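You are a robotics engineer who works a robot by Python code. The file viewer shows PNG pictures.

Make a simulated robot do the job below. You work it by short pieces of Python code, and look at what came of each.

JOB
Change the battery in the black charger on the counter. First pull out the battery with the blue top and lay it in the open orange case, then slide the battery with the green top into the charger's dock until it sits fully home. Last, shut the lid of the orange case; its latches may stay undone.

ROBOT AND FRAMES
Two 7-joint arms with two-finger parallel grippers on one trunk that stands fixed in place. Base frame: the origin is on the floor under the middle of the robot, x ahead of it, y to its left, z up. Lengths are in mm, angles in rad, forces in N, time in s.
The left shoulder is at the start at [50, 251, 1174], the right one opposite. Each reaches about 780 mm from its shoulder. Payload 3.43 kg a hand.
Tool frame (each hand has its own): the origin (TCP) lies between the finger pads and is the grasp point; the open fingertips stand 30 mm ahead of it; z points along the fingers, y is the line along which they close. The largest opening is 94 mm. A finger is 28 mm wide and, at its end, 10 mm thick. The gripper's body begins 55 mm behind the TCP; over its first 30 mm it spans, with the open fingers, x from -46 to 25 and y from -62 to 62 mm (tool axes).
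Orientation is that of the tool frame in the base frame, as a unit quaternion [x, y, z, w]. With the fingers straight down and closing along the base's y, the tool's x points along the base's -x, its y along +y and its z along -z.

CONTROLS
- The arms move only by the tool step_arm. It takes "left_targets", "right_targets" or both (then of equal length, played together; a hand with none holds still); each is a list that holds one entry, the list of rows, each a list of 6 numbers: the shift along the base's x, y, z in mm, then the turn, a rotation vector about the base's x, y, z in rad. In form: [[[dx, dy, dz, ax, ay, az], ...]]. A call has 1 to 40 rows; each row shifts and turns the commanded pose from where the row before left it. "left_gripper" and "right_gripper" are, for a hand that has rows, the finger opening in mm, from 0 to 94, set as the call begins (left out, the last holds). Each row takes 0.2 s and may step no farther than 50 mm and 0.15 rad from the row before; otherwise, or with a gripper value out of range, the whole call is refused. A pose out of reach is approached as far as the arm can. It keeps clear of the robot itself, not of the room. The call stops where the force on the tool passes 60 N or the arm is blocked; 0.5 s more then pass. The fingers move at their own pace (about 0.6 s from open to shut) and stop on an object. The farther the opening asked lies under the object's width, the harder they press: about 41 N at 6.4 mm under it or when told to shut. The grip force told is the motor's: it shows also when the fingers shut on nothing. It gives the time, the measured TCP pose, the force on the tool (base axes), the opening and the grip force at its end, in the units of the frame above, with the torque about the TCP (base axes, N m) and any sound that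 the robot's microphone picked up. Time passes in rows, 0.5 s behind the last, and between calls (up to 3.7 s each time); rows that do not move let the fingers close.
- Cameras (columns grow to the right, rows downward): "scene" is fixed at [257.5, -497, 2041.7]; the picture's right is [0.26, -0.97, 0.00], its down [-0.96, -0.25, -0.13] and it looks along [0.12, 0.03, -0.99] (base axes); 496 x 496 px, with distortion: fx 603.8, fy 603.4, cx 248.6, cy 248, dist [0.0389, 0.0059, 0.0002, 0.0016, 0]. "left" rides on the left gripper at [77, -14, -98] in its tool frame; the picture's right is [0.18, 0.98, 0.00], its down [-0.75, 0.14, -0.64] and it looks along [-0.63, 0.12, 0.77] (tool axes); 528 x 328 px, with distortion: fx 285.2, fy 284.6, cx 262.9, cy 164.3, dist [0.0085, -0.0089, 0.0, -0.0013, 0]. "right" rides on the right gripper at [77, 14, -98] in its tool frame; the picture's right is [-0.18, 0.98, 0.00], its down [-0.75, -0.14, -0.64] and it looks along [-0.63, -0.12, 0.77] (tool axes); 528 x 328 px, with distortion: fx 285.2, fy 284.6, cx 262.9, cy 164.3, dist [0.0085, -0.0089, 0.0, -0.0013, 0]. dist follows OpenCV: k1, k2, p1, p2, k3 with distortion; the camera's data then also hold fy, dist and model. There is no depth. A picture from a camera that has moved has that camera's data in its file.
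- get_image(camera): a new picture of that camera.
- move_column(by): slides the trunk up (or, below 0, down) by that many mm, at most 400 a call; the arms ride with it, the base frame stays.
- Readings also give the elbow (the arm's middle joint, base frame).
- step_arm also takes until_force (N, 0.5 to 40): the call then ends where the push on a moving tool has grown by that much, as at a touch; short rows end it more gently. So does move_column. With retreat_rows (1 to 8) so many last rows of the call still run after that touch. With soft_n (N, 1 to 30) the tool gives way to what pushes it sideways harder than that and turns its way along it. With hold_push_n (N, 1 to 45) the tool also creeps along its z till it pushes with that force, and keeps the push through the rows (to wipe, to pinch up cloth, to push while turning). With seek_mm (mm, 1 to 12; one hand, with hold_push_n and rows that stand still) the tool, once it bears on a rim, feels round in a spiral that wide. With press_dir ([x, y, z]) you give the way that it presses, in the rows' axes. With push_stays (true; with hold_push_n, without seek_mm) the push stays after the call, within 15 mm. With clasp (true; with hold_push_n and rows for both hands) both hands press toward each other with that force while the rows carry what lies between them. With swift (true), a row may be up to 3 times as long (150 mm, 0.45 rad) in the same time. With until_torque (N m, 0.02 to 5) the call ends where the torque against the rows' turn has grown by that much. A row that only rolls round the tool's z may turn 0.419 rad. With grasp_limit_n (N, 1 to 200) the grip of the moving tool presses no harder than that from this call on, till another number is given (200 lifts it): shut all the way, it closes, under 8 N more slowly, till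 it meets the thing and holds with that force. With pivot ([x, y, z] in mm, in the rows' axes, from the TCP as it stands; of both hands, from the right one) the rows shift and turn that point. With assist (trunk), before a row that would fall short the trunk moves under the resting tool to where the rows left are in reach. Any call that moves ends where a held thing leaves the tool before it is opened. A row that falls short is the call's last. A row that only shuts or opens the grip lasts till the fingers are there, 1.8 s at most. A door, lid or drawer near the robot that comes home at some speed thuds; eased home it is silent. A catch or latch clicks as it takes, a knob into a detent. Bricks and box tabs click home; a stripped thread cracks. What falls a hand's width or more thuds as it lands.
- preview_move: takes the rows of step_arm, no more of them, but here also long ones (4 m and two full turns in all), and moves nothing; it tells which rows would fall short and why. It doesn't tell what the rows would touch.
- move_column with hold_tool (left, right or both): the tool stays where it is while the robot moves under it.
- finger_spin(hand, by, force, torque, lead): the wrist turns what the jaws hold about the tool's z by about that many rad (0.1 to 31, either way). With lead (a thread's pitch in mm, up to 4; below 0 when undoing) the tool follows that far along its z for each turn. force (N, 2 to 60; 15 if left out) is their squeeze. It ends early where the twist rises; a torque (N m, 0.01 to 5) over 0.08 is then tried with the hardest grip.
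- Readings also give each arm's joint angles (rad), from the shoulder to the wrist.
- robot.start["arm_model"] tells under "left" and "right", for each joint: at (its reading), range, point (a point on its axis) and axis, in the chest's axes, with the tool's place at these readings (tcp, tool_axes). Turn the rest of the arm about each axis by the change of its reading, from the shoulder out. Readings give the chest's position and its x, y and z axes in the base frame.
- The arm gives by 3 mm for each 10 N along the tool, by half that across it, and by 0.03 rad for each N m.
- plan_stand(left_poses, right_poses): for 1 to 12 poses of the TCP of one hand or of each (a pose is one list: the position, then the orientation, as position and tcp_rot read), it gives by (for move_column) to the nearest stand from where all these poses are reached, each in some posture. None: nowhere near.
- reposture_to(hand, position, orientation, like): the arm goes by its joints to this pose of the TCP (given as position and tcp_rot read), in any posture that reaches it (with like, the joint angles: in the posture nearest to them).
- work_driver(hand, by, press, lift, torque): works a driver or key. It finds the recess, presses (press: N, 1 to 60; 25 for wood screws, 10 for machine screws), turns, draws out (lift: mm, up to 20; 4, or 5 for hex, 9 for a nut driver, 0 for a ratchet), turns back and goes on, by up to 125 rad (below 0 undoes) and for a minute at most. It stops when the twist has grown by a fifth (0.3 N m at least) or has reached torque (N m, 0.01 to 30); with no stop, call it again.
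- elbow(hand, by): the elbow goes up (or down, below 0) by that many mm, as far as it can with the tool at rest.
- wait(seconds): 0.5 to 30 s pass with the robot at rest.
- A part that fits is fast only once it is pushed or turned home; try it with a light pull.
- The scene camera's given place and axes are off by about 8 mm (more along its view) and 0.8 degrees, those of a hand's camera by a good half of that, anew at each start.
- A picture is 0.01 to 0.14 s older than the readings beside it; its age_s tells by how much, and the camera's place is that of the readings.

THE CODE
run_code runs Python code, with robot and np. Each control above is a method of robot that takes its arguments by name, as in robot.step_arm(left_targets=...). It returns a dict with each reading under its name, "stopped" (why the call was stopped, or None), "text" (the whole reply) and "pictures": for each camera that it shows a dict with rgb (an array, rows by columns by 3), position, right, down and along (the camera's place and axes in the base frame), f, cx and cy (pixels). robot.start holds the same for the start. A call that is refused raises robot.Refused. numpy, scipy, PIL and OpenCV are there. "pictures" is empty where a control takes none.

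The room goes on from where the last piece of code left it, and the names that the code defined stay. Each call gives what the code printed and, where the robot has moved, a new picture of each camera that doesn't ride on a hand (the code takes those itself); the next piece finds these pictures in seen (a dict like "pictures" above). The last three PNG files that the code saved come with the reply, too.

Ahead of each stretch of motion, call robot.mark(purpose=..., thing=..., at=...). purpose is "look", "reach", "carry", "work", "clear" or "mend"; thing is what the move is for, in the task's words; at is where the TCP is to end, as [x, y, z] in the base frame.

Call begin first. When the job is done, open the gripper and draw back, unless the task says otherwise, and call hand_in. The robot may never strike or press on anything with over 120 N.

Request:
begin()

```text
The code runs in /workdir/runs/start0.
time_s: 0.0
left_position: [276.4, -34.9, 1357.4]
left_tcp_rot: [0.0, 1.0, -0.001, 0.001]
left_force: [-0.2, 0.0, -0.5]
left_wrist_torque: [0.0, 0.02, 0.0]
left_finger_gap: 93.9
left_gripper_force: 0.0
left_joint angles: [2.489, -0.056, -1.396, 1.082, -0.733, 2.011, -1.717]
left_elbow: [227.7, 217.3, 1409.2]
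right_position: [186.6, -284.6, 1357.7]
right_tcp_rot: [0.0, 1.0, -0.001, 0.0]
right_force: [0.3, 0.4, -0.2]
right_wrist_torque: [0.02, -0.01, -0.02]
right_finger_gap: 94.1
right_gripper_force: 0.1
right_joint angles: [0.386, 2.508, 0.501, 1.78, -0.339, 2.011, -2.555]
right_elbow: [-26.2, -423.5, 1406.5]
trunk travel left (down, up): [-389.0, 42.0]
chest position: [-0.4, -0.1, 1173.1]
chest axes: [[1.0, 0.0, 0.0], [0.0, 1.0, 0.0], [0.0, 0.0, 1.0]]
at 0 s; pictures: scene
```

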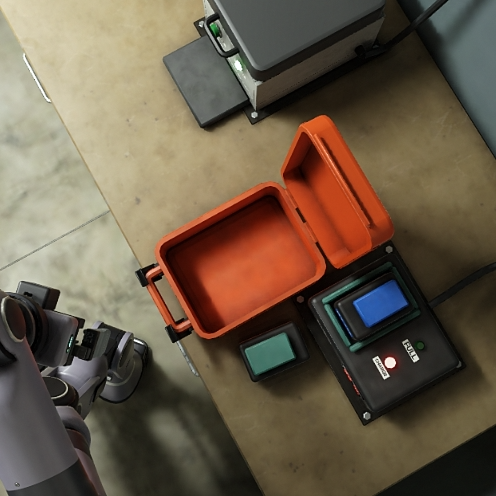

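```python
from PIL import Image
import cv2, json
print(robot.start.keys())
for k,v in robot.start.items():
    if k not in ('pictures','text'): print(k, v)
P=robot.start['pictures']
for k,v in P.items():
    print(k,{a:b for a,b in v.items() if a!='rgb'})
def save(name,rgb,scale=2,box=None):
    im=Image.fromarray(rgb)
    if box: im=im.crop(box)
    im=im.resize((int(im.width*scale),int(im.height*scale)),Image.BICUBIC)
    im.save(name)
save('scene.png',P['scene']['rgb'],2.5)
L=robot.get_image(camera='left'); R=robot.get_image(camera='right')
print(L.keys())
print({a:b for a,b in L['pictures']['left'].items() if a!='rgb'})
print({a:b for a,b in R['pictures']['right'].items() if a!='rgb'})
save('l.png',L['pictures']['left']['rgb'],2)
save('r.png',R['pictures']['right']['rgb'],2)
```

```text
dict_keys(['stopped', 'text', 'time_s', 'left_position', 'left_tcp_rot', 'left_force', 'left_wrist_torque', 'left_finger_gap', 'left_gripper_force', 'left_joint angles', 'left_elbow', 'right_position', 'right_tcp_rot', 'right_force', 'right_wrist_torque', 'right_finger_gap', 'right_gripper_force', 'right_joint angles', 'right_elbow', 'trunk travel left (down, up)', 'chest position', 'chest axes', 'pictures', 'arm_model'])
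stopped None
time_s 0.0
left_position [276.4, -34.9, 1357.4]
left_tcp_rot [0.0, 1.0, -0.001, 0.001]
left_force [-0.2, 0.0, -0.5]
left_wrist_torque [0.0, 0.02, 0.0]
left_finger_gap 93.9
left_gripper_force 0.0
left_joint angles [2.489, -0.056, -1.396, 1.082, -0.733, 2.011, -1.717]
left_elbow [227.7, 217.3, 1409.2]
right_position [186.6, -284.6, 1357.7]
right_tcp_rot [0.0, 1.0, -0.001, 0.0]
right_force [0.3, 0.4, -0.2]
right_wrist_torque [0.02, -0.01, -0.02]
right_finger_gap 94.1
right_gripper_force 0.1
right_joint angles [0.386, 2.508, 0.501, 1.78, -0.339, 2.011, -2.555]
right_elbow [-26.2, -423.5, 1406.5]
trunk travel left (down, up) [-389.0, 42.0]
chest position [-0.4, -0.1, 1173.1]
chest axes [[1.0, 0.0, 0.0], [0.0, 1.0, 0.0], [0.0, 0.0, 1.0]]
arm_model {'left': {'at': [2.48971, -0.05533, -1.39644, 1.08298, -0.73269, 2.00992, -1.71671], 'range': [[-1.15192, 2.96706], [-0.40143, 2.56563], [-2.56563, 2.56563], [0.03491, 2.51327], [-2.86234, 2.86234], [-2.00713, 2.00713], [-3.00197, 3.00197]], 'point': [[50.0, 186.7, 0.0], [50.0, 251.1, 0.0], [104.1, 246.2, 70.9], [226.9, 215.0, 237.5], [251.4, 140.8, 290.2], [277.4, -34.3, 373.8], [277.4, -34.4, 318.8]], 'axis': [[0.0, -1.0, 0.0], [-0.7949, 0.0, 0.6067], [-0.6058, 0.0552, -0.7937], [0.7771, -0.1733, -0.6051], [-0.133, 0.8945, -0.4269], [0.9892, 0.1469, -0.0003], [0.0, 0.002, 1.0]], 'slides': [False, False, False, False, False, False, False], 'tcp': [277.4, -34.7, 183.8], 'tool_axes': [[-1.0, -0.0016, 0.0], [-0.0016, 1.0, -0.002], [0.0, -0.002, -1.0]]}, 'right': {'at': [0.38642, 2.50804, 0.50039, 1.78058, -0.33842, 2.00992, -2.55446], 'range': [[-1.15192, 2.96706], [-0.40143, 2.56563], [-2.56563, 2.56563], [0.03491, 2.51327], [-2.86234, 2.86234], [-2.00713, 2.00713], [-3.00197, 3.00197]], 'point': [[50.0, -186.7, 0.0], [50.0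, -251.1, 0.0], [22.9, -304.0, 66.6], [-26.3, -419.6, 234.0], [40.2, -383.4, 290.3], [187.7, -285.2, 373.6], [187.7, -285.2, 318.6]], 'axis': [[0.0, -1.0, 0.0], [-0.9263, 0.0, -0.3769], [-0.3037, -0.592, 0.7465], [-0.6401, 0.7071, 0.3004], [0.7535, 0.5014, 0.4252], [-0.554, 0.8325, -0.0001], [0.0001, 0.0, -1.0]], 'slides': [False, False, False, False, False, False, False], 'tcp': [187.7, -285.2, 183.6], 'tool_axes': [[-1.0, -0.0001, -0.0001], [-0.0001, 1.0, 0.0], [0.0001, 0.0, -1.0]]}}
scene {'position': array([ 257.5, -497. , 2041.7]), 'right': array([ 0.2556, -0.9668,  0.    ]), 'down': array([-0.9587, -0.2534, -0.1293]), 'along': array([ 0.125 ,  0.033 , -0.9916]), 'f': 603.8, 'cx': 248.6, 'cy': 248.0, 'fy': 603.4, 'dist': array([0.0389, 0.0059, 0.0002, 0.0016, 0.    ]), 'model': 'radial', 'age_s': 0.08}
right {'position': array([ 111.4, -269.7, 1454.8]), 'right': array([ 0.183 ,  0.9831, -0.0016]), 'down': array([ 0.7542, -0.1394,  0.6417]), 'along': array([ 0.6306, -0.1187, -0.767 ]), 'f': 285.2, 'cx': 262.9, 'cy': 164.3, 'fy': 284.6, 'dist': array([ 0.0085, -0.0089,  0.    , -0.0013,  0.    ]), 'model': 'radial', 'age_s': 0.021}
left {'position': array([ 200.3,  -48.6, 1454.8]), 'right': array([-0.186 ,  0.9825, -0.0015]), 'down': array([0.7536, 0.1437, 0.6415]), 'along': array([ 0.6305,  0.1182, -0.7671]), 'f': 285.2, 'cx': 262.9, 'cy': 164.3, 'fy': 284.6, 'dist': array([ 0.0085, -0.0089,  0.    , -0.0013,  0.    ]), 'model': 'radial', 'age_s': 0.034}
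dict_keys(['stopped', 'text', 'taken', 'pictures'])
{'position': array([ 200.3,  -48.6, 1454.8]), 'right': array([-0.186 ,  0.9825, -0.0015]), 'down': array([0.7536, 0.1437, 0.6415]), 'along': array([ 0.6305,  0.1182, -0.7671]), 'f': 285.2, 'cx': 262.9, 'cy': 164.3, 'fy': 284.6, 'dist': array([ 0.0085, -0.0089,  0.    , -0.0013,  0.    ]), 'model': 'radial', 'age_s': 0.034}
{'position': array([ 111.4, -269.7, 1454.8]), 'right': array([ 0.183 ,  0.9831, -0.0016]), 'down': array([ 0.7542, -0.1394,  0.6417]), 'along': array([ 0.6306, -0.1187, -0.767 ]), 'f': 285.2, 'cx': 262.9, 'cy': 164.3, 'fy': 284.6, 'dist': array([ 0.0085, -0.0089,  0.    , -0.0013,  0.    ]), 'model': 'radial', 'age_s': 0.021}
at 0 s; pictures: scene.png, l.png, r.png
```

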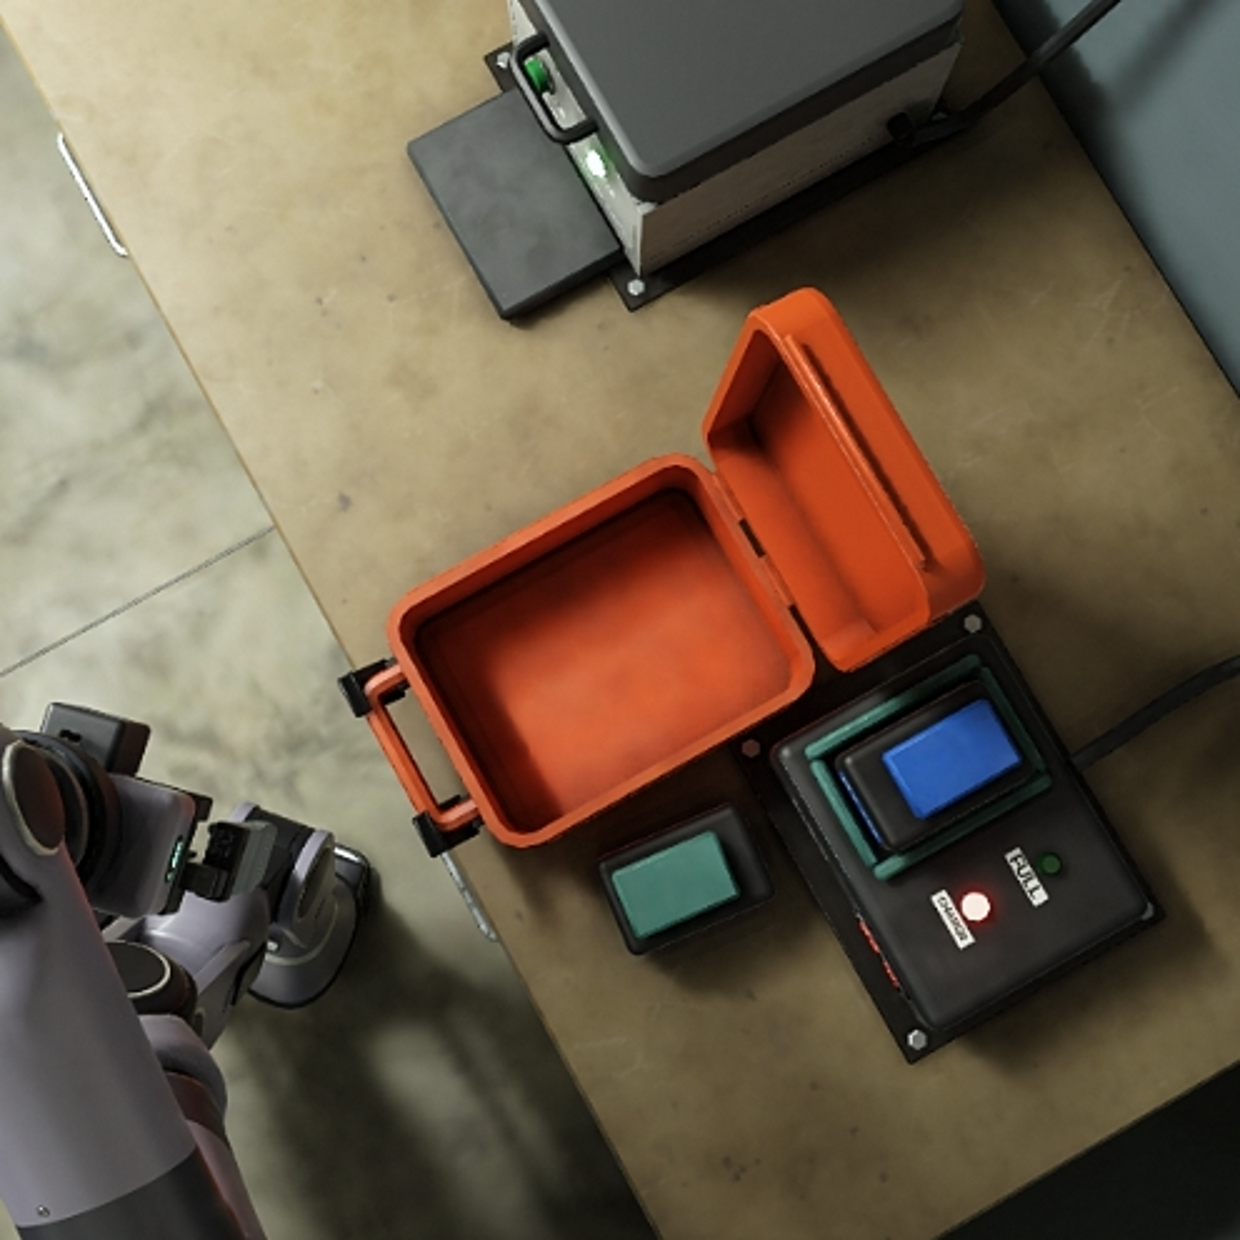

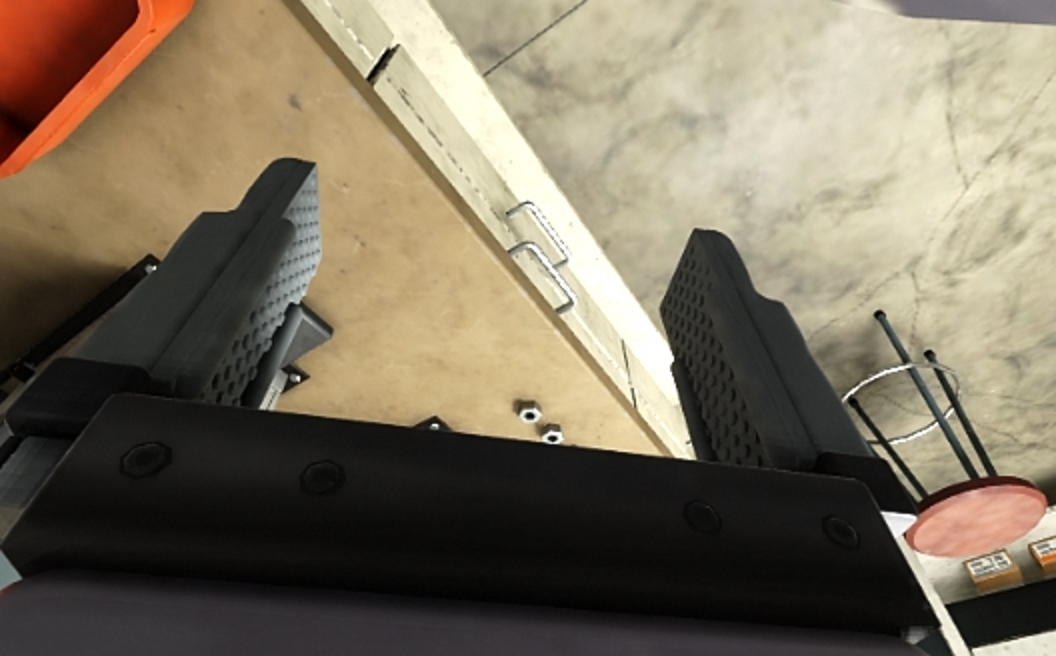

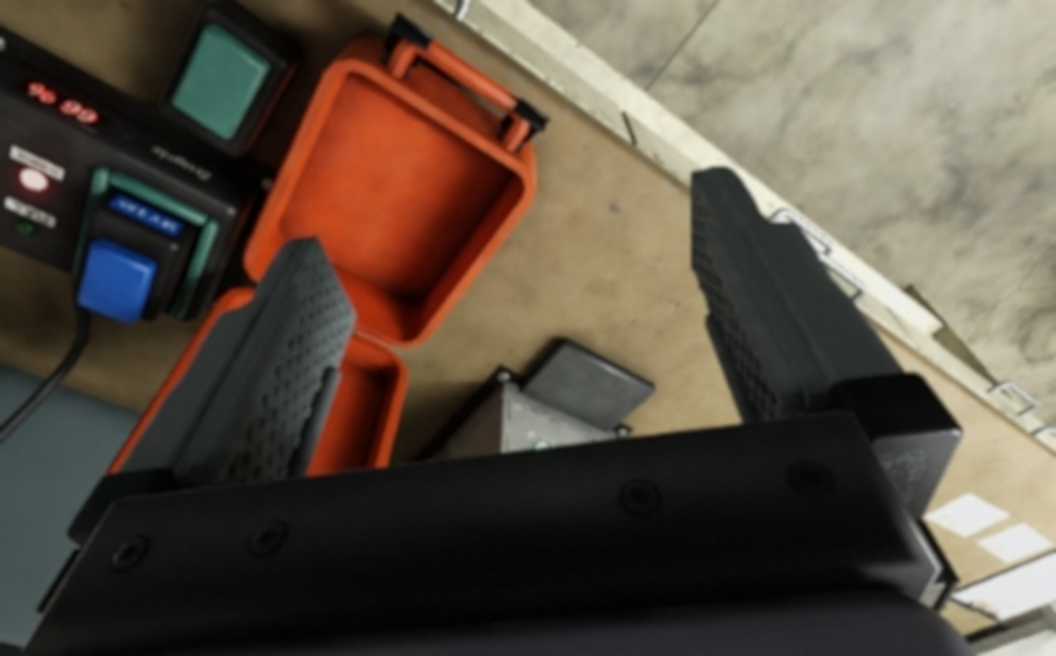

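```python
S0=P['scene']; R0=R['pictures']['right']; L0=L['pictures']['left']
def crop(name,pic,box,scale=6,grid=10,gamma=1.0):
    rgb=pic['rgb'] if isinstance(pic,dict) else pic
    a=(255*(rgb/255.)**gamma).astype(np.uint8)
    x0,y0,x1,y1=box
    sub=a[y0:y1,x0:x1]
    big=cv2.resize(sub,None,fx=scale,fy=scale,interpolation=cv2.INTER_CUBIC)
    big=np.ascontiguousarray(big)
    if grid:
        for x in range((x0//grid+1)*grid,x1,grid):
            X=int((x-x0+0.5)*scale)
            cv2.line(big,(X,0),(X,8),(255,255,0),1)
            if x%(grid*2)==0: cv2.putText(big,str(x),(X-12,22),cv2.FONT_HERSHEY_SIMPLEX,0.4,(255,255,0),1)
        for y in range((y0//grid+1)*grid,y1,grid):
            Y=int((y-y0+0.5)*scale)
            cv2.line(big,(0,Y),(8,Y),(255,255,0),1)
            if y%(grid*2)==0: cv2.putText(big,str(y),(10,Y+4),cv2.FONT_HERSHEY_SIMPLEX,0.4,(255,255,0),1)
    Image.fromarray(big).save(name)
crop('a.png',S0,(290,240,480,430),6,gamma=0.65)
crop('b.png',R0,(0,0,190,190),6,gamma=0.65)
crop('c.png',S0,(220,300,330,400),10,gamma=0.65)
```

```text
at 0 s; pictures: a.png, b.png, c.png
```

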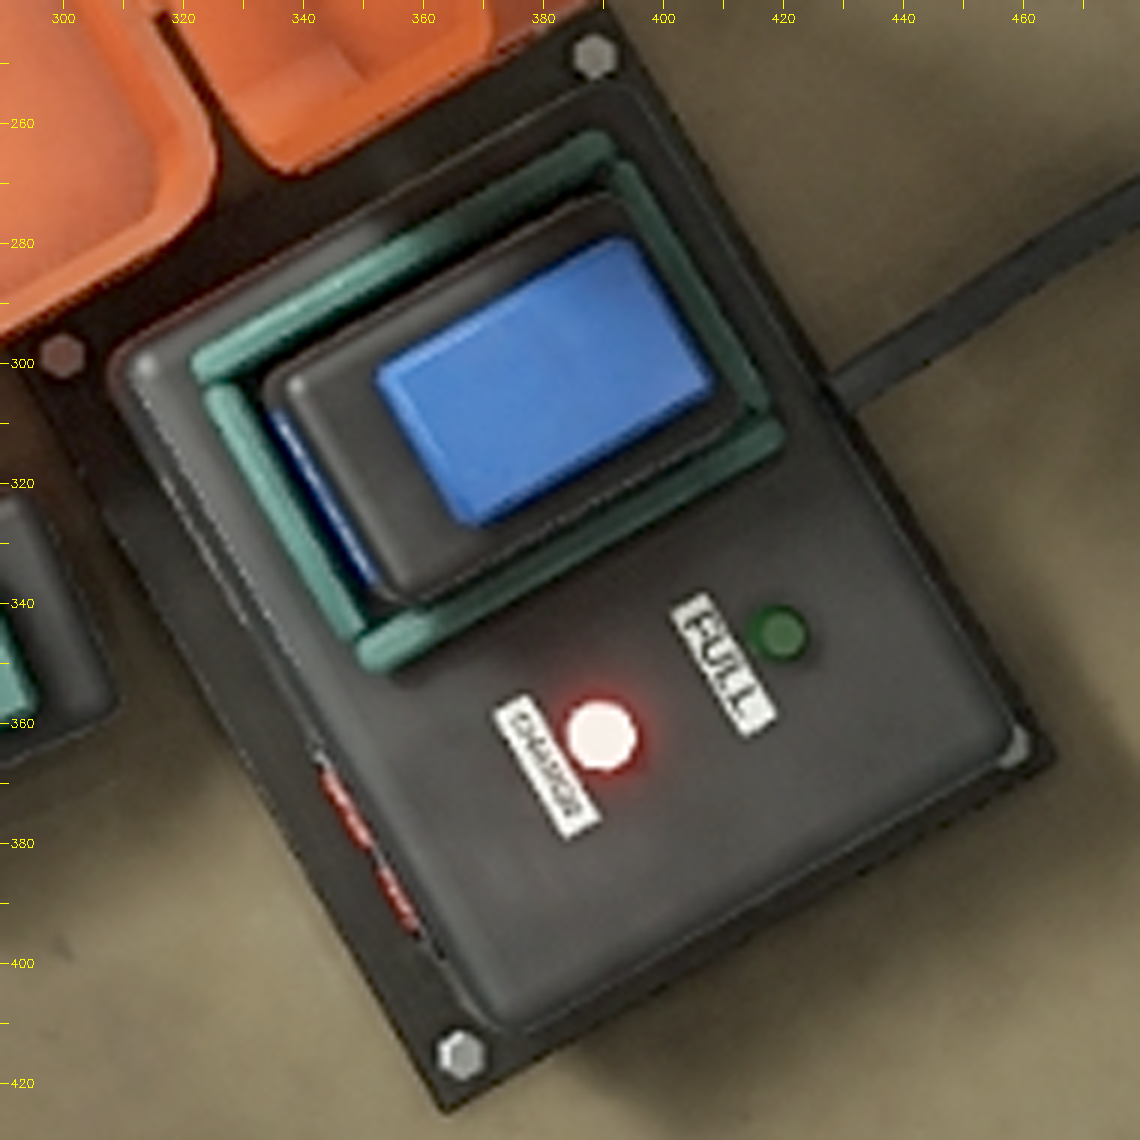

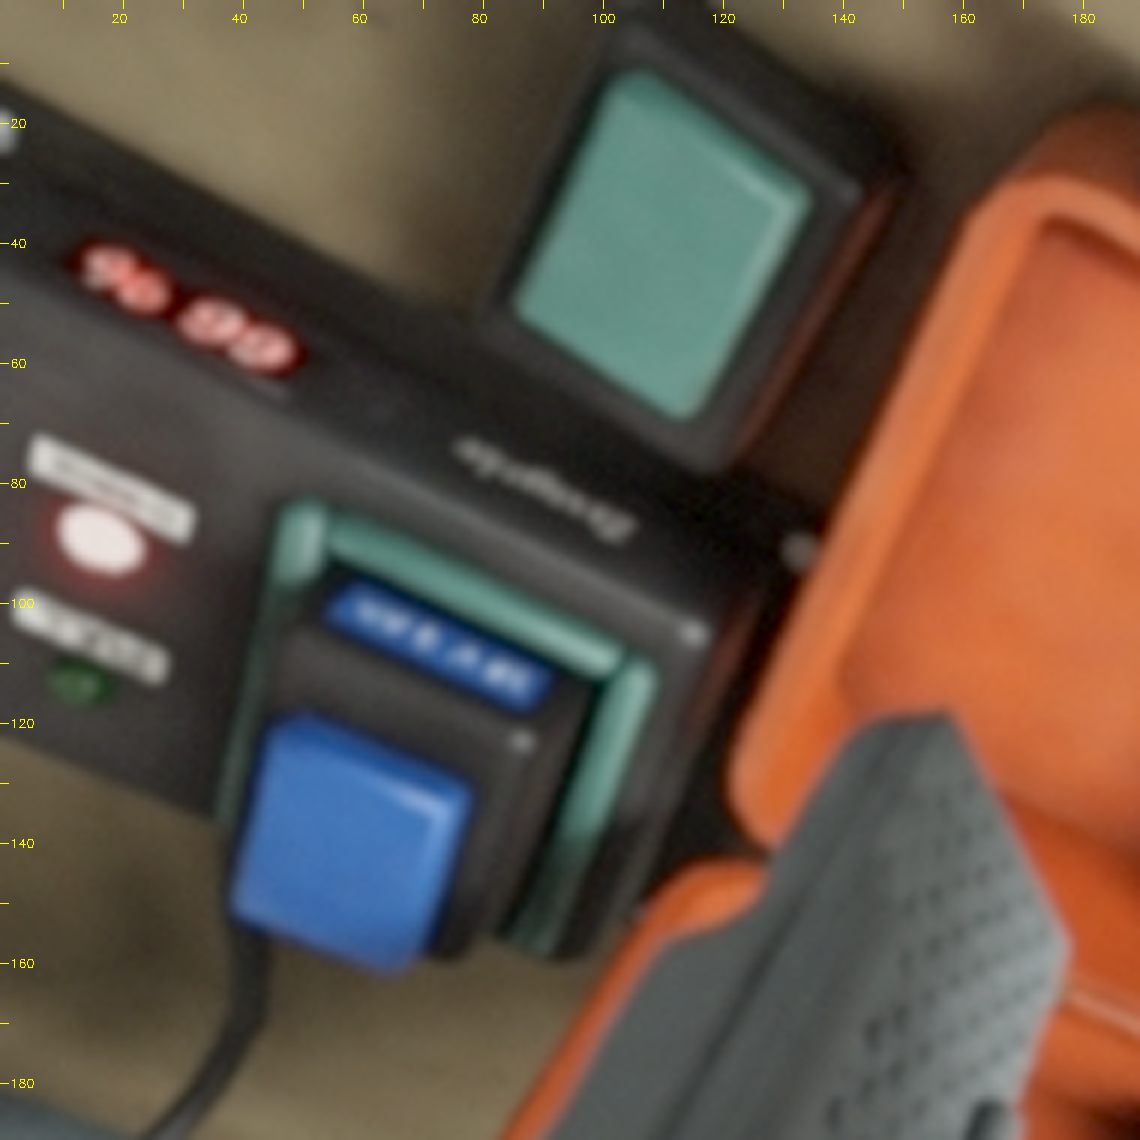

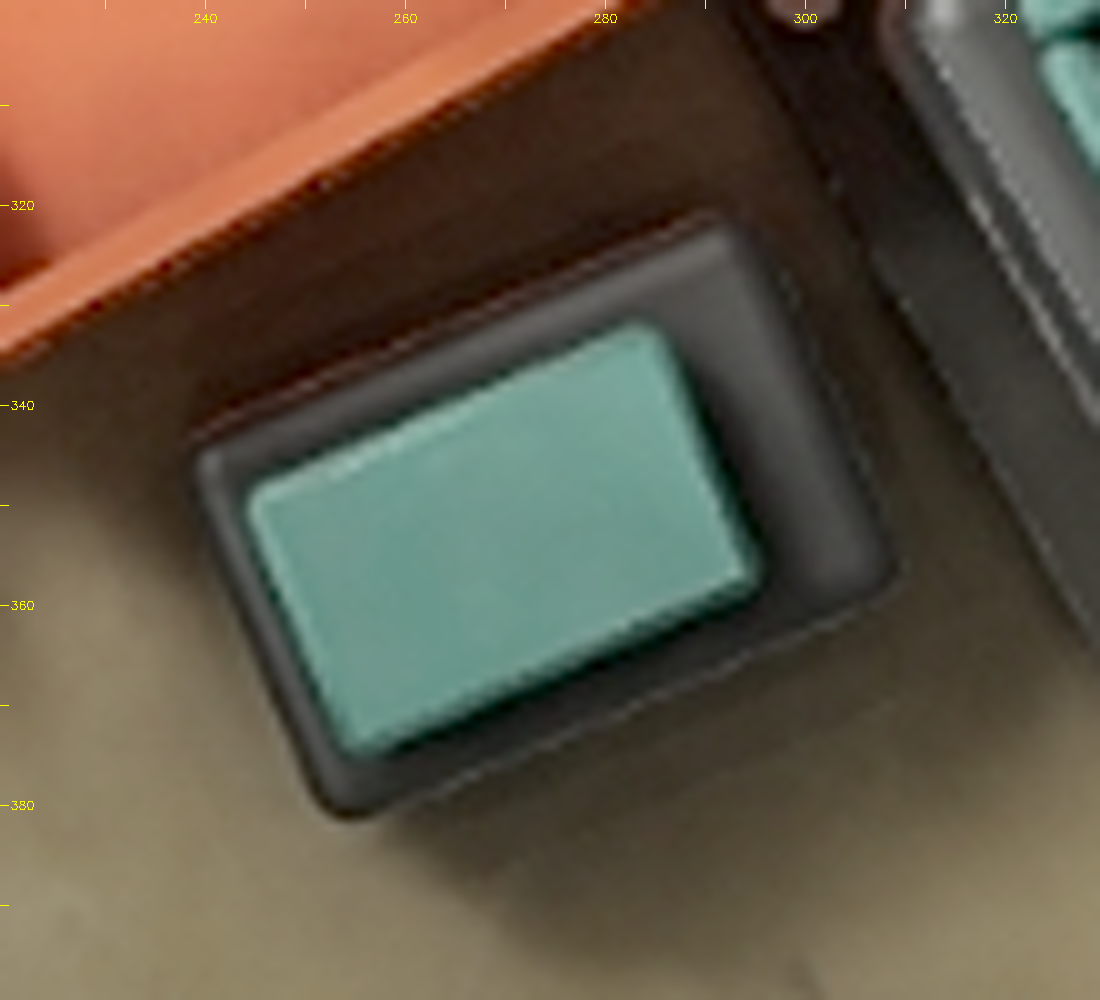

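```python
def ray(pic,u,v):
    K=np.array([[pic['f'],0,pic['cx']],[0,pic['fy'],pic['cy']],[0,0,1]])
    p=cv2.undistortPoints(np.array([[[u,v]]],float),K,np.array(pic['dist'],float))[0,0]
    d=p[0]*pic['right']+p[1]*pic['down']+pic['along']
    return np.array(pic['position'],float),d/np.linalg.norm(d)
def proj(pic,X):
    X=np.atleast_2d(np.array(X,float))-pic['position']
    c=np.stack([X@pic['right'],X@pic['down'],X@pic['along']],1)
    K=np.array([[pic['f'],0,pic['cx']],[0,pic['fy'],pic['cy']],[0,0,1]])
    return cv2.projectPoints(c,np.zeros(3),np.zeros(3),K,np.array(pic['dist'],float))[0][:,0]
def tri(*obs):
    A=np.zeros((3,3));b=np.zeros(3);rs=[]
    for pic,(u,v) in obs:
        o,d=ray(pic,u,v);M=np.eye(3)-np.outer(d,d);A+=M;b+=M@o;rs.append((o,M))
    X=np.linalg.solve(A,b)
    return X.round(1),[round(float(np.linalg.norm(M@(X-o))),1) for o,M in rs]
def onz(pic,u,v,z):
    o,d=ray(pic,u,v);return o+d*(z-o[2])/d[2]
pairs={
'red led':((389.5,362),(16.8,89.3)),
'green led':((419,345),(13.5,113.3)),
'bolt near case':((299.8,298.7),(132.5,91.5)),
'bolt near front':((366.3,415.2),(0,21)),
'blue nearL(spec)':((353,302),(75.5,133.5)),
'blue nearR':((367,327),(45,123)),
'blue farR':((408.5,303.5),(38,151)),
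'blue farL':((393.5,278.5),(67,162.5)),
'green 1':((244,349),(132,34)),
'green 2':((254.5,375.5),(103,13)),
'green 3':((295.5,357),(84.5,51)),
'green 4':((284.5,331),(114,70.5)),
'dock nearL':((322.5,300),(107,110.5)),
'dock nearR':((351,350),(48,85)),
'chg corner':((313.5,300),(115,105)),
'blue body corner':((338.8,303.3),(86.5,123)),
'green body corner':((240.2,346),(141,31.5)),
}
for k,(a,b) in pairs.items(): print(k,*tri((S0,a),(R0,b)))
crop('a.png',S0,(125,105,405,355),4,gamma=0.8)
crop('b.png',R0,(100,0,340,240),5,gamma=0.8)
```

```text
red led [ 258.3 -751.2  967.7] [3.7, 3.7]
green led [ 300.7 -794.2  967.2] [3.2, 3.2]
bolt near case [ 326.9 -580.1  905.1] [6.7, 6.7]
bolt near front [ 155.8 -744.6  911. ] [3.1, 3.1]
blue nearL(spec) [ 339.5 -658.5 1017.8] [3.8, 3.8]
blue nearR [ 304.5 -688.6 1028.1] [3.4, 3.4]
blue farR [ 360.3 -747.8 1022.6] [3.9, 3.9]
blue farL [ 396.3 -714.3 1020.1] [2.6, 2.6]
green 1 [ 211.8 -501.9  960.9] [6.6, 6.6]
green 2 [ 173.5 -530.4  964.9] [5.4, 5.4]
green 3 [ 221.9 -592.5  963. ] [6.3, 6.3]
green 4 [ 261.8 -563.   959.9] [5.4, 5.4]
dock nearL [ 332.  -615.   962.7] [5.7, 5.7]
dock nearR [ 259.7 -680.9  977.2] [5.1, 5.1]
chg corner [ 328.5 -600.7  952.1] [5.9, 5.9]
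blue body corner [ 331.4 -638.7 1001.6] [4.9, 4.9]
green body corner [ 214.5 -494.1  941.9] [6.6, 6.6]
at 0 s; pictures: a.png, b.png
```

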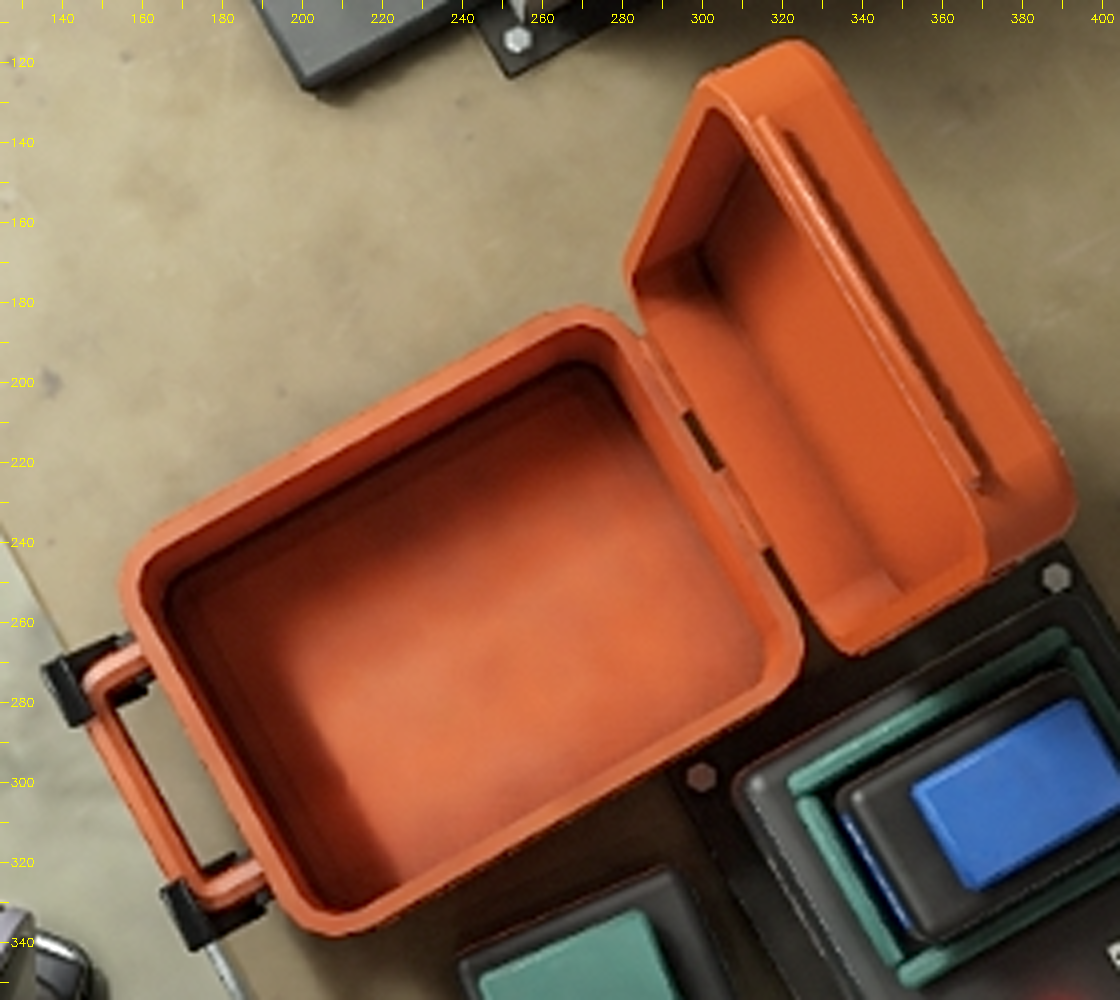

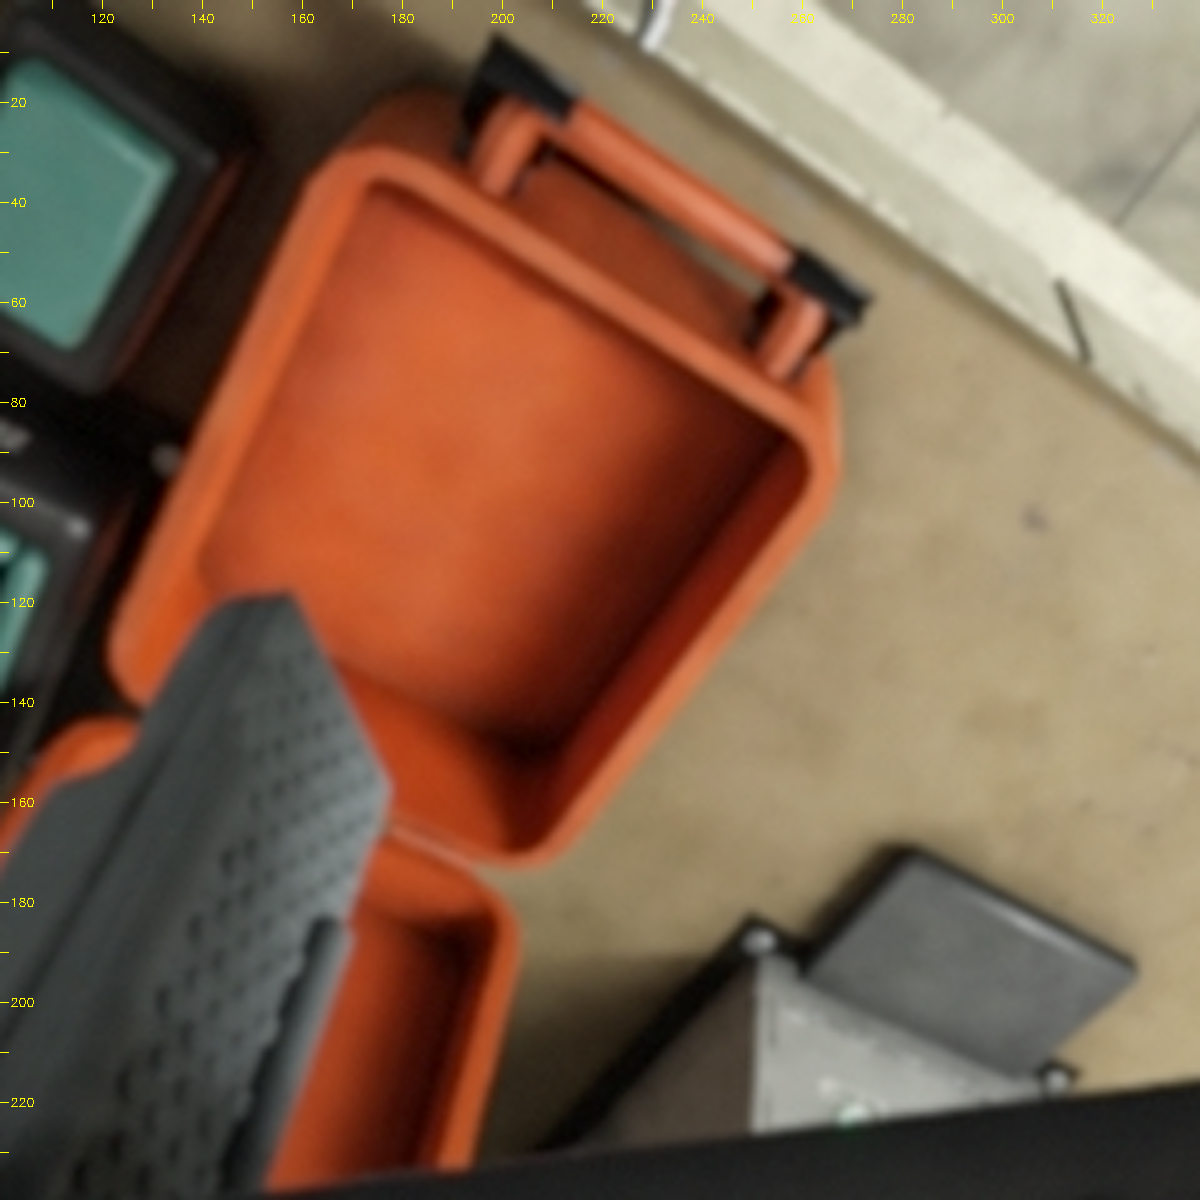

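```python
pairs2={
'spot':((137.3,199.7),(306.5,103.5)),
'grey bolt':((253.8,114.2),(251.3,187.5)),
'grey bolt2':((201,24),(310.5,215.5)),
'tray corner':((201,125),(281,170)),
'tray corner2':((163,59),(327,193)),
'latch A':((135,272),(274,59)),
'latch B':((173,342),(199,6.5)),
'handle root A':((161,267.5),(255,74)),
'handle root B':((190,322),(197,37.5)),
'rim near-left':((157.5,247),(264,90)),
'rim near-right':((206,336),(172,32)),
'rim far-left':((271,183.5),(205,171)),
'rim far-right':((323,269),(124,132)),
'lid corner L':((282,171),(201,183)),
}
for k,(a,b) in pairs2.items(): print(k,*tri((S0,a),(R0,b)))
crop('a.png',L0,(0,0,300,240),4,gamma=0.9)
```

```text
spot [ 441.  -224.1  861.1] [5.8, 5.8]
grey bolt [ 664.6 -403.1  880.3] [4.1, 4.1]
grey bolt2 [ 824.9 -248.8  872.5] [2.9, 2.9]
tray corner [ 615.4 -309.4  880.8] [6.1, 6.1]
tray corner2 [ 734.  -193.7  871.2] [2.7, 2.7]
latch A [ 295.9 -278.7  951. ] [6.9, 6.9]
latch B [ 192.1 -379.1  969. ] [6.9, 6.9]
handle root A [ 317.2 -319.3  946.3] [4.8, 4.8]
handle root B [ 234.2 -398.1  965. ] [5.9, 5.9]
rim near-left [ 350.  -306.1  952.1] [7.4, 7.4]
rim near-right [ 217.6 -432.2  973.4] [6.2, 6.2]
rim far-left [ 514.5 -475.   964.7] [6.0, 6.0]
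rim far-right [ 384.2 -603.8  965.5] [7.7, 7.7]
lid corner L [ 538.1 -489.3  977.9] [6.9, 6.9]
at 0 s; pictures: a.png
```

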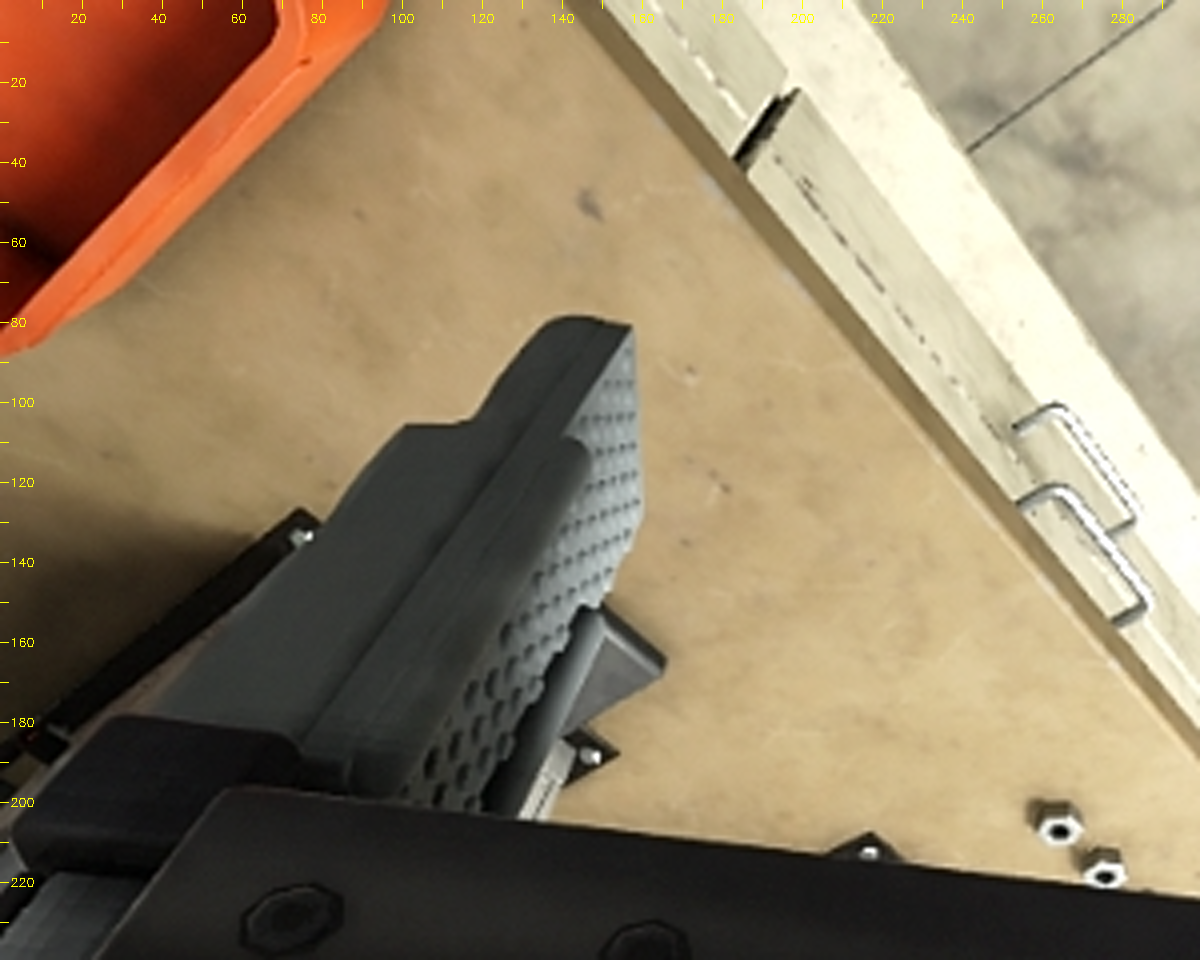

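```python
from scipy.optimize import least_squares
from scipy.spatial.transform import Rotation as Rot
# camera correction in the camera's own axes: c=[dx,dy,dz,rx,ry,rz]
def corr(pic,c):
    M=np.stack([pic['right'],pic['down'],pic['along']],1)
    U,_,Vt=np.linalg.svd(M);M=U@Vt
    M2=M@Rot.from_rotvec(c[3:]).as_matrix()
    q=dict(pic);q['position']=np.array(pic['position'])+M@c[:3];q['right'],q['down'],q['along']=M2.T
    return q
def fproj(pic,X):
    X=np.atleast_2d(X)-pic['position']
    z=X@pic['along'];x=X@pic['right']/z;y=X@pic['down']/z
    k1,k2,p1,p2,k3=pic['dist'];r2=x*x+y*y;g=1+k1*r2+k2*r2*r2
    return np.stack([pic['f']*(x*g+2*p1*x*y+p2*(r2+2*x*x))+pic['cx'],pic['fy']*(y*g+p1*(r2+2*y*y)+2*p2*x*y)+pic['cy']],1)
VIEWS={'S0':('scene',S0),'R0':('right',R0),'L0':('left',L0)}
OBS={}
def ob(name,view,uv,s=0.7): OBS.setdefault(name,{})[view]=(uv,s)
for k,(a,b) in {**pairs,**pairs2}.items():
    s=0.5 if ('led' in k or 'bolt' in k or k=='spot') else 1.3
    if k=='bolt near front': s=1.5
    ob(k,'S0',a,s);ob(k,'R0',b,s)
ob('spot','L0',(146.8,50),0.7);ob('grey bolt','L0',(74.8,133.5),0.5);ob('grey bolt2','L0',(147,188.5),0.5);ob('tray corner2','L0',(165.5,165),1.2)
LEVEL=[(['grey bolt','grey bolt2','bolt near case','bolt near front'],1.0),(['red led','green led'],0.5),(['blue nearL(spec)','blue nearR','blue farR','blue farL'],1.5),(['green 1','green 2','green 3','green 4'],1.5),(['rim near-left','rim near-right','rim far-left','rim far-right'],1.5),(['latch A','latch B'],1.5),(['handle root A','handle root B'],1.5),(['tray corner','tray corner2'],1.5)]
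CAMS=['scene','right','left']
def bundle(verbose=True,extra=None):
    names=[n for n in OBS if len(OBS[n])>=2]
    X0=np.array([tri(*[(VIEWS[v][1],o[0]) for v,o in OBS[n].items()])[0] for n in names])
    idx={n:i for i,n in enumerate(names)}
    sig={'scene':np.array([5,5,8,.009,.009,.009]),'right':np.array([3,3,4.5,.005,.005,.005]),'left':np.array([3,3,4.5,.005,.005,.005])}
    hv=[v for v in VIEWS if VIEWS[v][0]!='scene']
    byv={v:[(idx[n],OBS[n][v][0],OBS[n][v][1]) for n in names if v in OBS[n]] for v in VIEWS}
    nv=len(hv)
    def unpack(p):
        C={c:p[6*i:6*i+6] for i,c in enumerate(CAMS)}
        D={v:p[18+6*i:24+6*i] for i,v in enumerate(hv)}
        return C,D,p[18+6*nv:].reshape(-1,3)
    def res(p):
        C,D,X=unpack(p);r=[]
        for c in CAMS: r.append(C[c]/sig[c])
        for v in hv: r.append(D[v]/np.array([.5,.5,.5,.0015,.0015,.0015]))
        for v,(c,pic) in VIEWS.items():
            if not byv[v]: continue
            q=corr(pic,C[c]+(D[v] if v in D else 0))
            ii=[o[0] for o in byv[v]];uv=np.array([o[1] for o in byv[v]]);s=np.array([o[2] for o in byv[v]])
            r.append(((fproj(q,X[ii])-uv)/s[:,None]).ravel())
        for g,s in LEVEL:
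            g=[n for n in g if n in idx]
            if len(g)>1:
                z=X[[idx[n] for n in g],2];r.append((z-z.mean())/s)
        if extra: r.append(np.array(extra(C,{n:X[idx[n]] for n in names}),float))
        return np.concatenate(r)
    s=least_squares(res,np.concatenate([np.zeros(18+6*nv),X0.ravel()]),loss='soft_l1',f_scale=1.5,x_scale='jac')
    C,D,X=unpack(s.x)
    cov=np.linalg.inv(s.jac.T@s.jac);sd=np.sqrt(np.diag(cov))[18+6*nv:].reshape(-1,3)
    V={v:corr(pic,C[c]+(D[v] if v in D else 0)) for v,(c,pic) in VIEWS.items()}
    if verbose:
        print('cost',s.cost)
        for c in CAMS: print(c,C[c][:3].round(1),np.degrees(C[c][3:]).round(2))
        for n in names:
            e={v:(fproj(V[v],X[idx[n]])[0]-o[0]).round(1).tolist() for v,o in OBS[n].items()}
            print(n,X[idx[n]].round(1),sd[idx[n]].round(1),e)
    return C,V,{n:X[idx[n]] for n in names}
C,V,PT=bundle()
```

```text
cost 12.327444964290525
scene [1.4 1.9 2.4] [-0.54 -0.03 -0.81]
right [ 0.2  0.2 -2.8] [-0.24 -0.01  0.22]
left [0.1 0.4 2.8] [ 0.01  0.04 -0.03]
red led [ 254.9 -755.2  967. ] [4.3 7.5 8.3] {'S0': [-0.1, -0.1], 'R0': [-0.1, -0.0]}
green led [ 297.5 -797.6  967. ] [4.6 8.1 8.3] {'S0': [0.0, -0.2], 'R0': [-0.1, -0.2]}
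bolt near case [ 321.9 -582.1  906.7] [4.6 5.8 9.2] {'S0': [0.4, 0.3], 'R0': [0.7, -0.0]}
bolt near front [ 152.3 -751.   906.3] [4.6 8.2 9.2] {'S0': [-0.3, -0.9], 'R0': [-0.7, -0.2]}
blue nearL(spec) [ 334.1 -658.3 1024.7] [4.7 6.5 7.7] {'S0': [-0.7, -0.2], 'R0': [-0.8, 0.5]}
blue nearR [ 301.1 -692.6 1025.6] [4.6 6.9 7.7] {'S0': [0.6, -0.4], 'R0': [0.3, -1.0]}
blue farR [ 356.2 -749.1 1025.2] [5.  7.5 7.7] {'S0': [0.1, 0.3], 'R0': [0.3, 0.1]}
blue farL [ 391.2 -714.2 1025.1] [5.2 7.1 7.7] {'S0': [-0.3, -0.5], 'R0': [-0.6, -0.2]}
green 1 [ 206.9 -505.4  960.4] [4.  5.1 8.7] {'S0': [-0.1, 0.2], 'R0': [-0.0, 0.2]}
green 2 [ 168.9 -535.2  960.4] [3.9 5.4 8.7] {'S0': [-0.1, -0.4], 'R0': [-0.2, -0.2]}
green 3 [ 217.5 -597.   960.5] [4.2 6.  8.7] {'S0': [0.2, 0.6], 'R0': [0.4, 0.3]}
green 4 [ 257.2 -565.9  960.4] [4.3 5.7 8.7] {'S0': [0.0, -0.2], 'R0': [-0.1, -0.2]}
dock nearL [ 326.9 -616.4  966.5] [4.9 6.4 9.8] {'S0': [0.1, 0.3], 'R0': [0.3, 0.2]}
dock nearR [ 255.8 -684.5  976.9] [4.4 7.1 9.3] {'S0': [0.1, 0.5], 'R0': [0.3, 0.3]}
chg corner [ 323.3 -602.1  956. ] [ 4.9  6.3 10. ] {'S0': [0.1, 0.3], 'R0': [0.3, 0.2]}
blue body corner [ 326.6 -640.2 1004.8] [4.7 6.5 8.9] {'S0': [0.1, 0.2], 'R0': [0.1, 0.1]}
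green body corner [ 209.6 -497.7  940.7] [ 4.1  5.2 10.8] {'S0': [0.0, 0.1], 'R0': [0.0, 0.0]}
spot [ 422.3 -231.4  895.9] [5.3 3.2 9.5] {'S0': [-0.1, -0.0], 'R0': [-0.2, -0.0], 'L0': [0.1, 0.0]}
grey bolt [ 642.5 -402.4  906.2] [7.7 4.3 9.2] {'S0': [-0.2, 0.2], 'R0': [-0.3, 0.1], 'L0': [0.1, 0.3]}
grey bolt2 [ 791.3 -253.1  906.3] [9.6 3.8 9.2] {'S0': [-0.1, -0.1], 'R0': [0.1, 0.3], 'L0': [-0.1, -0.5]}
tray corner [ 594.4 -311.2  906.6] [ 7.7  4.2 10.2] {'S0': [0.5, 0.2], 'R0': [0.8, -0.0]}
tray corner2 [ 701.3 -201.7  906.4] [ 9.   3.9 10.1] {'S0': [-0.2, 0.4], 'R0': [-0.4, -0.1], 'L0': [0.1, 0.7]}
latch A [ 285.9 -283.   971.1] [4.4 3.5 9.9] {'S0': [-0.0, -0.2], 'R0': [-0.1, -0.2]}
latch B [ 186.5 -382.2  971. ] [3.8 4.  9.8] {'S0': [-0.2, -0.3], 'R0': [-0.3, -0.1]}
handle root A [ 306.5 -322.5  967.6] [4.7 3.9 9.8] {'S0': [-1.0, -0.8], 'R0': [-1.3, -0.2]}
handle root B [ 228.6 -400.8  967.7] [4.1 4.2 9.8] {'S0': [-0.0, -0.9], 'R0': [-0.4, -0.6]}
rim near-left [ 337.9 -309.5  974.6] [4.7 3.6 8.7] {'S0': [-0.0, 0.5], 'R0': [0.2, 0.5]}
rim near-right [ 212.3 -435.1  974.7] [3.9 4.4 8.7] {'S0': [-0.1, -0.4], 'R0': [-0.3, -0.2]}
rim far-left [ 504.  -474.1  974.9] [6.4 5.  8.7] {'S0': [0.7, 0.1], 'R0': [0.9, -0.5]}
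rim far-right [ 377.3 -603.2  974.6] [5.4 6.1 8.7] {'S0': [0.2, 1.6], 'R0': [0.9, 1.3]}
lid corner L [ 525.8 -487.3  992.2] [ 6.9  5.1 10. ] {'S0': [0.5, 0.8], 'R0': [1.2, 0.5]}
at 0 s; pictures: none, as the robot has not moved
```

```python
from scipy.interpolate import CubicSpline, PchipInterpolator
AM=robot.start['arm_model']['right']
def fk(q,chest=np.array([-0.4,-0.1,1173.1])):
    T=np.eye(4);pts=[]
    for i in range(7):
        a=np.array(AM['axis'][i]);a=a/np.linalg.norm(a);p=np.array(AM['point'][i])
        pts.append(T[:3,:3]@p+T[:3,3]+chest)
        Rr=Rot.from_rotvec(a*(q[i]-AM['at'][i])).as_matrix()
        M=np.eye(4);M[:3,:3]=Rr;M[:3,3]=p-Rr@p;T=T@M
    return T[:3,:3]@np.array(AM['tcp'])+T[:3,3]+chest,T[:3,:3]@np.array(AM['tool_axes']).T,np.array(pts)
def down(yaw_deg):  # fingers down; camera sits opposite to the heading yaw
    return Rot.from_euler('z',yaw_deg,degrees=True)*Rot.from_quat([0,1,0,0])
ST={'r':robot.start}
def cur():
    r=ST['r'];return np.array(r['right_position'],float),Rot.from_quat(r['right_tcp_rot'])
def show(r):
    p=np.array(r['right_position']);Rm=Rot.from_quat(r['right_tcp_rot']).as_matrix()
    print('t',r['time_s'],'stopped',r['stopped'],'pos',p,'uw',(p[:2]@U[:2]).round(1),(p[:2]@W[:2]).round(1),'z-axis',Rm[:,2].round(3),'heading',np.degrees(np.arctan2(-Rm[1,0],-Rm[0,0])).round(1))
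    print('  F',r['right_force'],'T',r['right_wrist_torque'],'gap',r['right_finger_gap'],'grip',r['right_gripper_force'],'q',r['right_joint angles'],'elbow',r['right_elbow'],'chest',r.get('chest position'))
    for l in r['text'].split('\n'):
        if not l.startswith(('left_','right_','time_s','chest','trunk')): print('  >',l)
U=np.array([np.cos(np.radians(-45)),np.sin(np.radians(-45)),0]);W=np.array([-U[1],U[0],0]);Z=np.array([0,0,1.])
def uw(u,w,z): return U*u+W*w+Z*z
def touw(p): p=np.array(p);return np.array([p@U,p@W,p[2]])
def poses_to_rows(ps,Rs):
    return [[*map(float,ps[i+1]-ps[i]),*map(float,(Rs[i+1]*Rs[i].inv()).as_rotvec())] for i in range(len(ps)-1)]
def path(way,vmax=40,wmax=0.13,start=None,n=None,ramp=2.0):
    """smooth path through waypoints [(pos,Rot),..]; eased at both ends"""
    p0,R0_=start if start else cur()
    ps=[p0]+[np.array(w[0],float) for w in way];Rs=[R0_]+[w[1] for w in way]
    dl=[max(np.linalg.norm(ps[i+1]-ps[i])/vmax,(Rs[i+1]*Rs[i].inv()).magnitude()/wmax,1e-3) for i in range(len(way))]
    s=np.concatenate([[0],np.cumsum(dl)])
    puw=np.array([touw(p) for p in ps])
    f=PchipInterpolator(s,puw) if len(way)>1 else (lambda x:puw[0]+np.outer(x,puw[1]-puw[0])/s[-1])
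    from scipy.spatial.transform import Slerp
    sl=Slerp(s,Rot.concatenate(Rs))
    ss=np.linspace(0,s[-1],400);pp=np.array([uw(*x) for x in f(ss)]);rr=sl(ss)
    d=np.maximum(np.linalg.norm(np.diff(pp,axis=0),axis=1)/vmax,(rr[1:]*rr[:-1].inv()).magnitude()/wmax)+1e-9
    c=np.concatenate([[0],np.cumsum(d)])
    N=n or max(2,int(np.ceil(c[-1]+ramp-0.5)))
    v=np.minimum(1,np.minimum((np.arange(N)+0.7)/ramp,(N-np.arange(N)-0.3)/ramp))
    t=np.concatenate([[0],np.cumsum(v)]);t=t/t[-1]*c[-1]
    sq=np.clip(np.interp(t,c,ss),0,s[-1])
    P_=np.array([uw(*x) for x in f(sq)]);R_=sl(sq)
    return poses_to_rows(P_,[R_[i] for i in range(len(sq))]),P_,R_
def step(rows,grip=None,**kw):
    if grip is not None: kw['right_gripper']=grip
    r=robot.step_arm(right_targets=[rows],**kw);ST['r']=r;show(r);return r
def pic(cam='right'): return robot.get_image(camera=cam)['pictures'][cam]
for k,v in PT.items(): print(k,touw(v).round(1))
rows,P_,R_=path([(uw(500,-225,1270),down(-28)),(uw(690,-250,1160),down(-45))])
print(len(rows));print(np.array([touw(p) for p in P_]).round())
print(robot.preview_move(right_targets=[rows]))
```

```text
red led [ 714.3 -353.7  967. ]
green led [ 774.3 -353.6  967. ]
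bolt near case [ 639.2 -184.   906.7]
bolt near front [ 638.7 -423.4  906.3]
blue nearL(spec) [ 701.7 -229.3 1024.7]
blue nearR [ 702.7 -276.9 1025.6]
blue farR [ 781.6 -277.8 1025.2]
blue farL [ 781.6 -228.4 1025.1]
green 1 [ 503.7 -211.1  960.4]
green 2 [ 497.8 -259.   960.4]
green 3 [ 575.9 -268.3  960.5]
green 4 [ 582.  -218.2  960.4]
dock nearL [ 667.  -204.7  966.5]
dock nearR [ 664.9 -303.1  976.9]
chg corner [ 654.3 -197.2  956. ]
blue body corner [ 683.6 -221.7 1004.8]
green body corner [ 500.1 -203.7  940.7]
spot [462.2 135.  895.9]
grey bolt [738.9 169.8 906.2]
grey bolt2 [738.5 380.5 906.3]
tray corner [640.4 200.3 906.6]
tray corner2 [638.5 353.3 906.4]
latch A [402.2   2.  971.1]
latch B [ 402.1 -138.4  971. ]
handle root A [444.8 -11.3 967.6]
handle root B [ 445.1 -121.7  967.7]
rim near-left [457.8  20.1 974.6]
rim near-right [ 457.8 -157.6  974.7]
rim far-left [691.6  21.1 974.9]
rim far-right [ 693.3 -159.7  974.6]
lid corner L [716.4  27.3 992.2]
14
[[ 333.  -69. 1358.]
 [ 340.  -80. 1354.]
 [ 358. -106. 1345.]
 [ 380. -134. 1334.]
 [ 404. -161. 1322.]
 [ 429. -186. 1308.]
 [ 457. -206. 1293.]
 [ 488. -221. 1277.]
 [ 520. -230. 1259.]
 [ 553. -237. 1240.]
 [ 586. -242. 1222.]
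 [ 618. -246. 1203.]
 [ 651. -249. 1183.]
 [ 679. -250. 1167.]
 [ 690. -250. 1160.]]
{'stopped': None, 'text': 'every row is in reach', 'every row is in reach': '', 'pictures': {}}
at 0 s; pictures: scene
```

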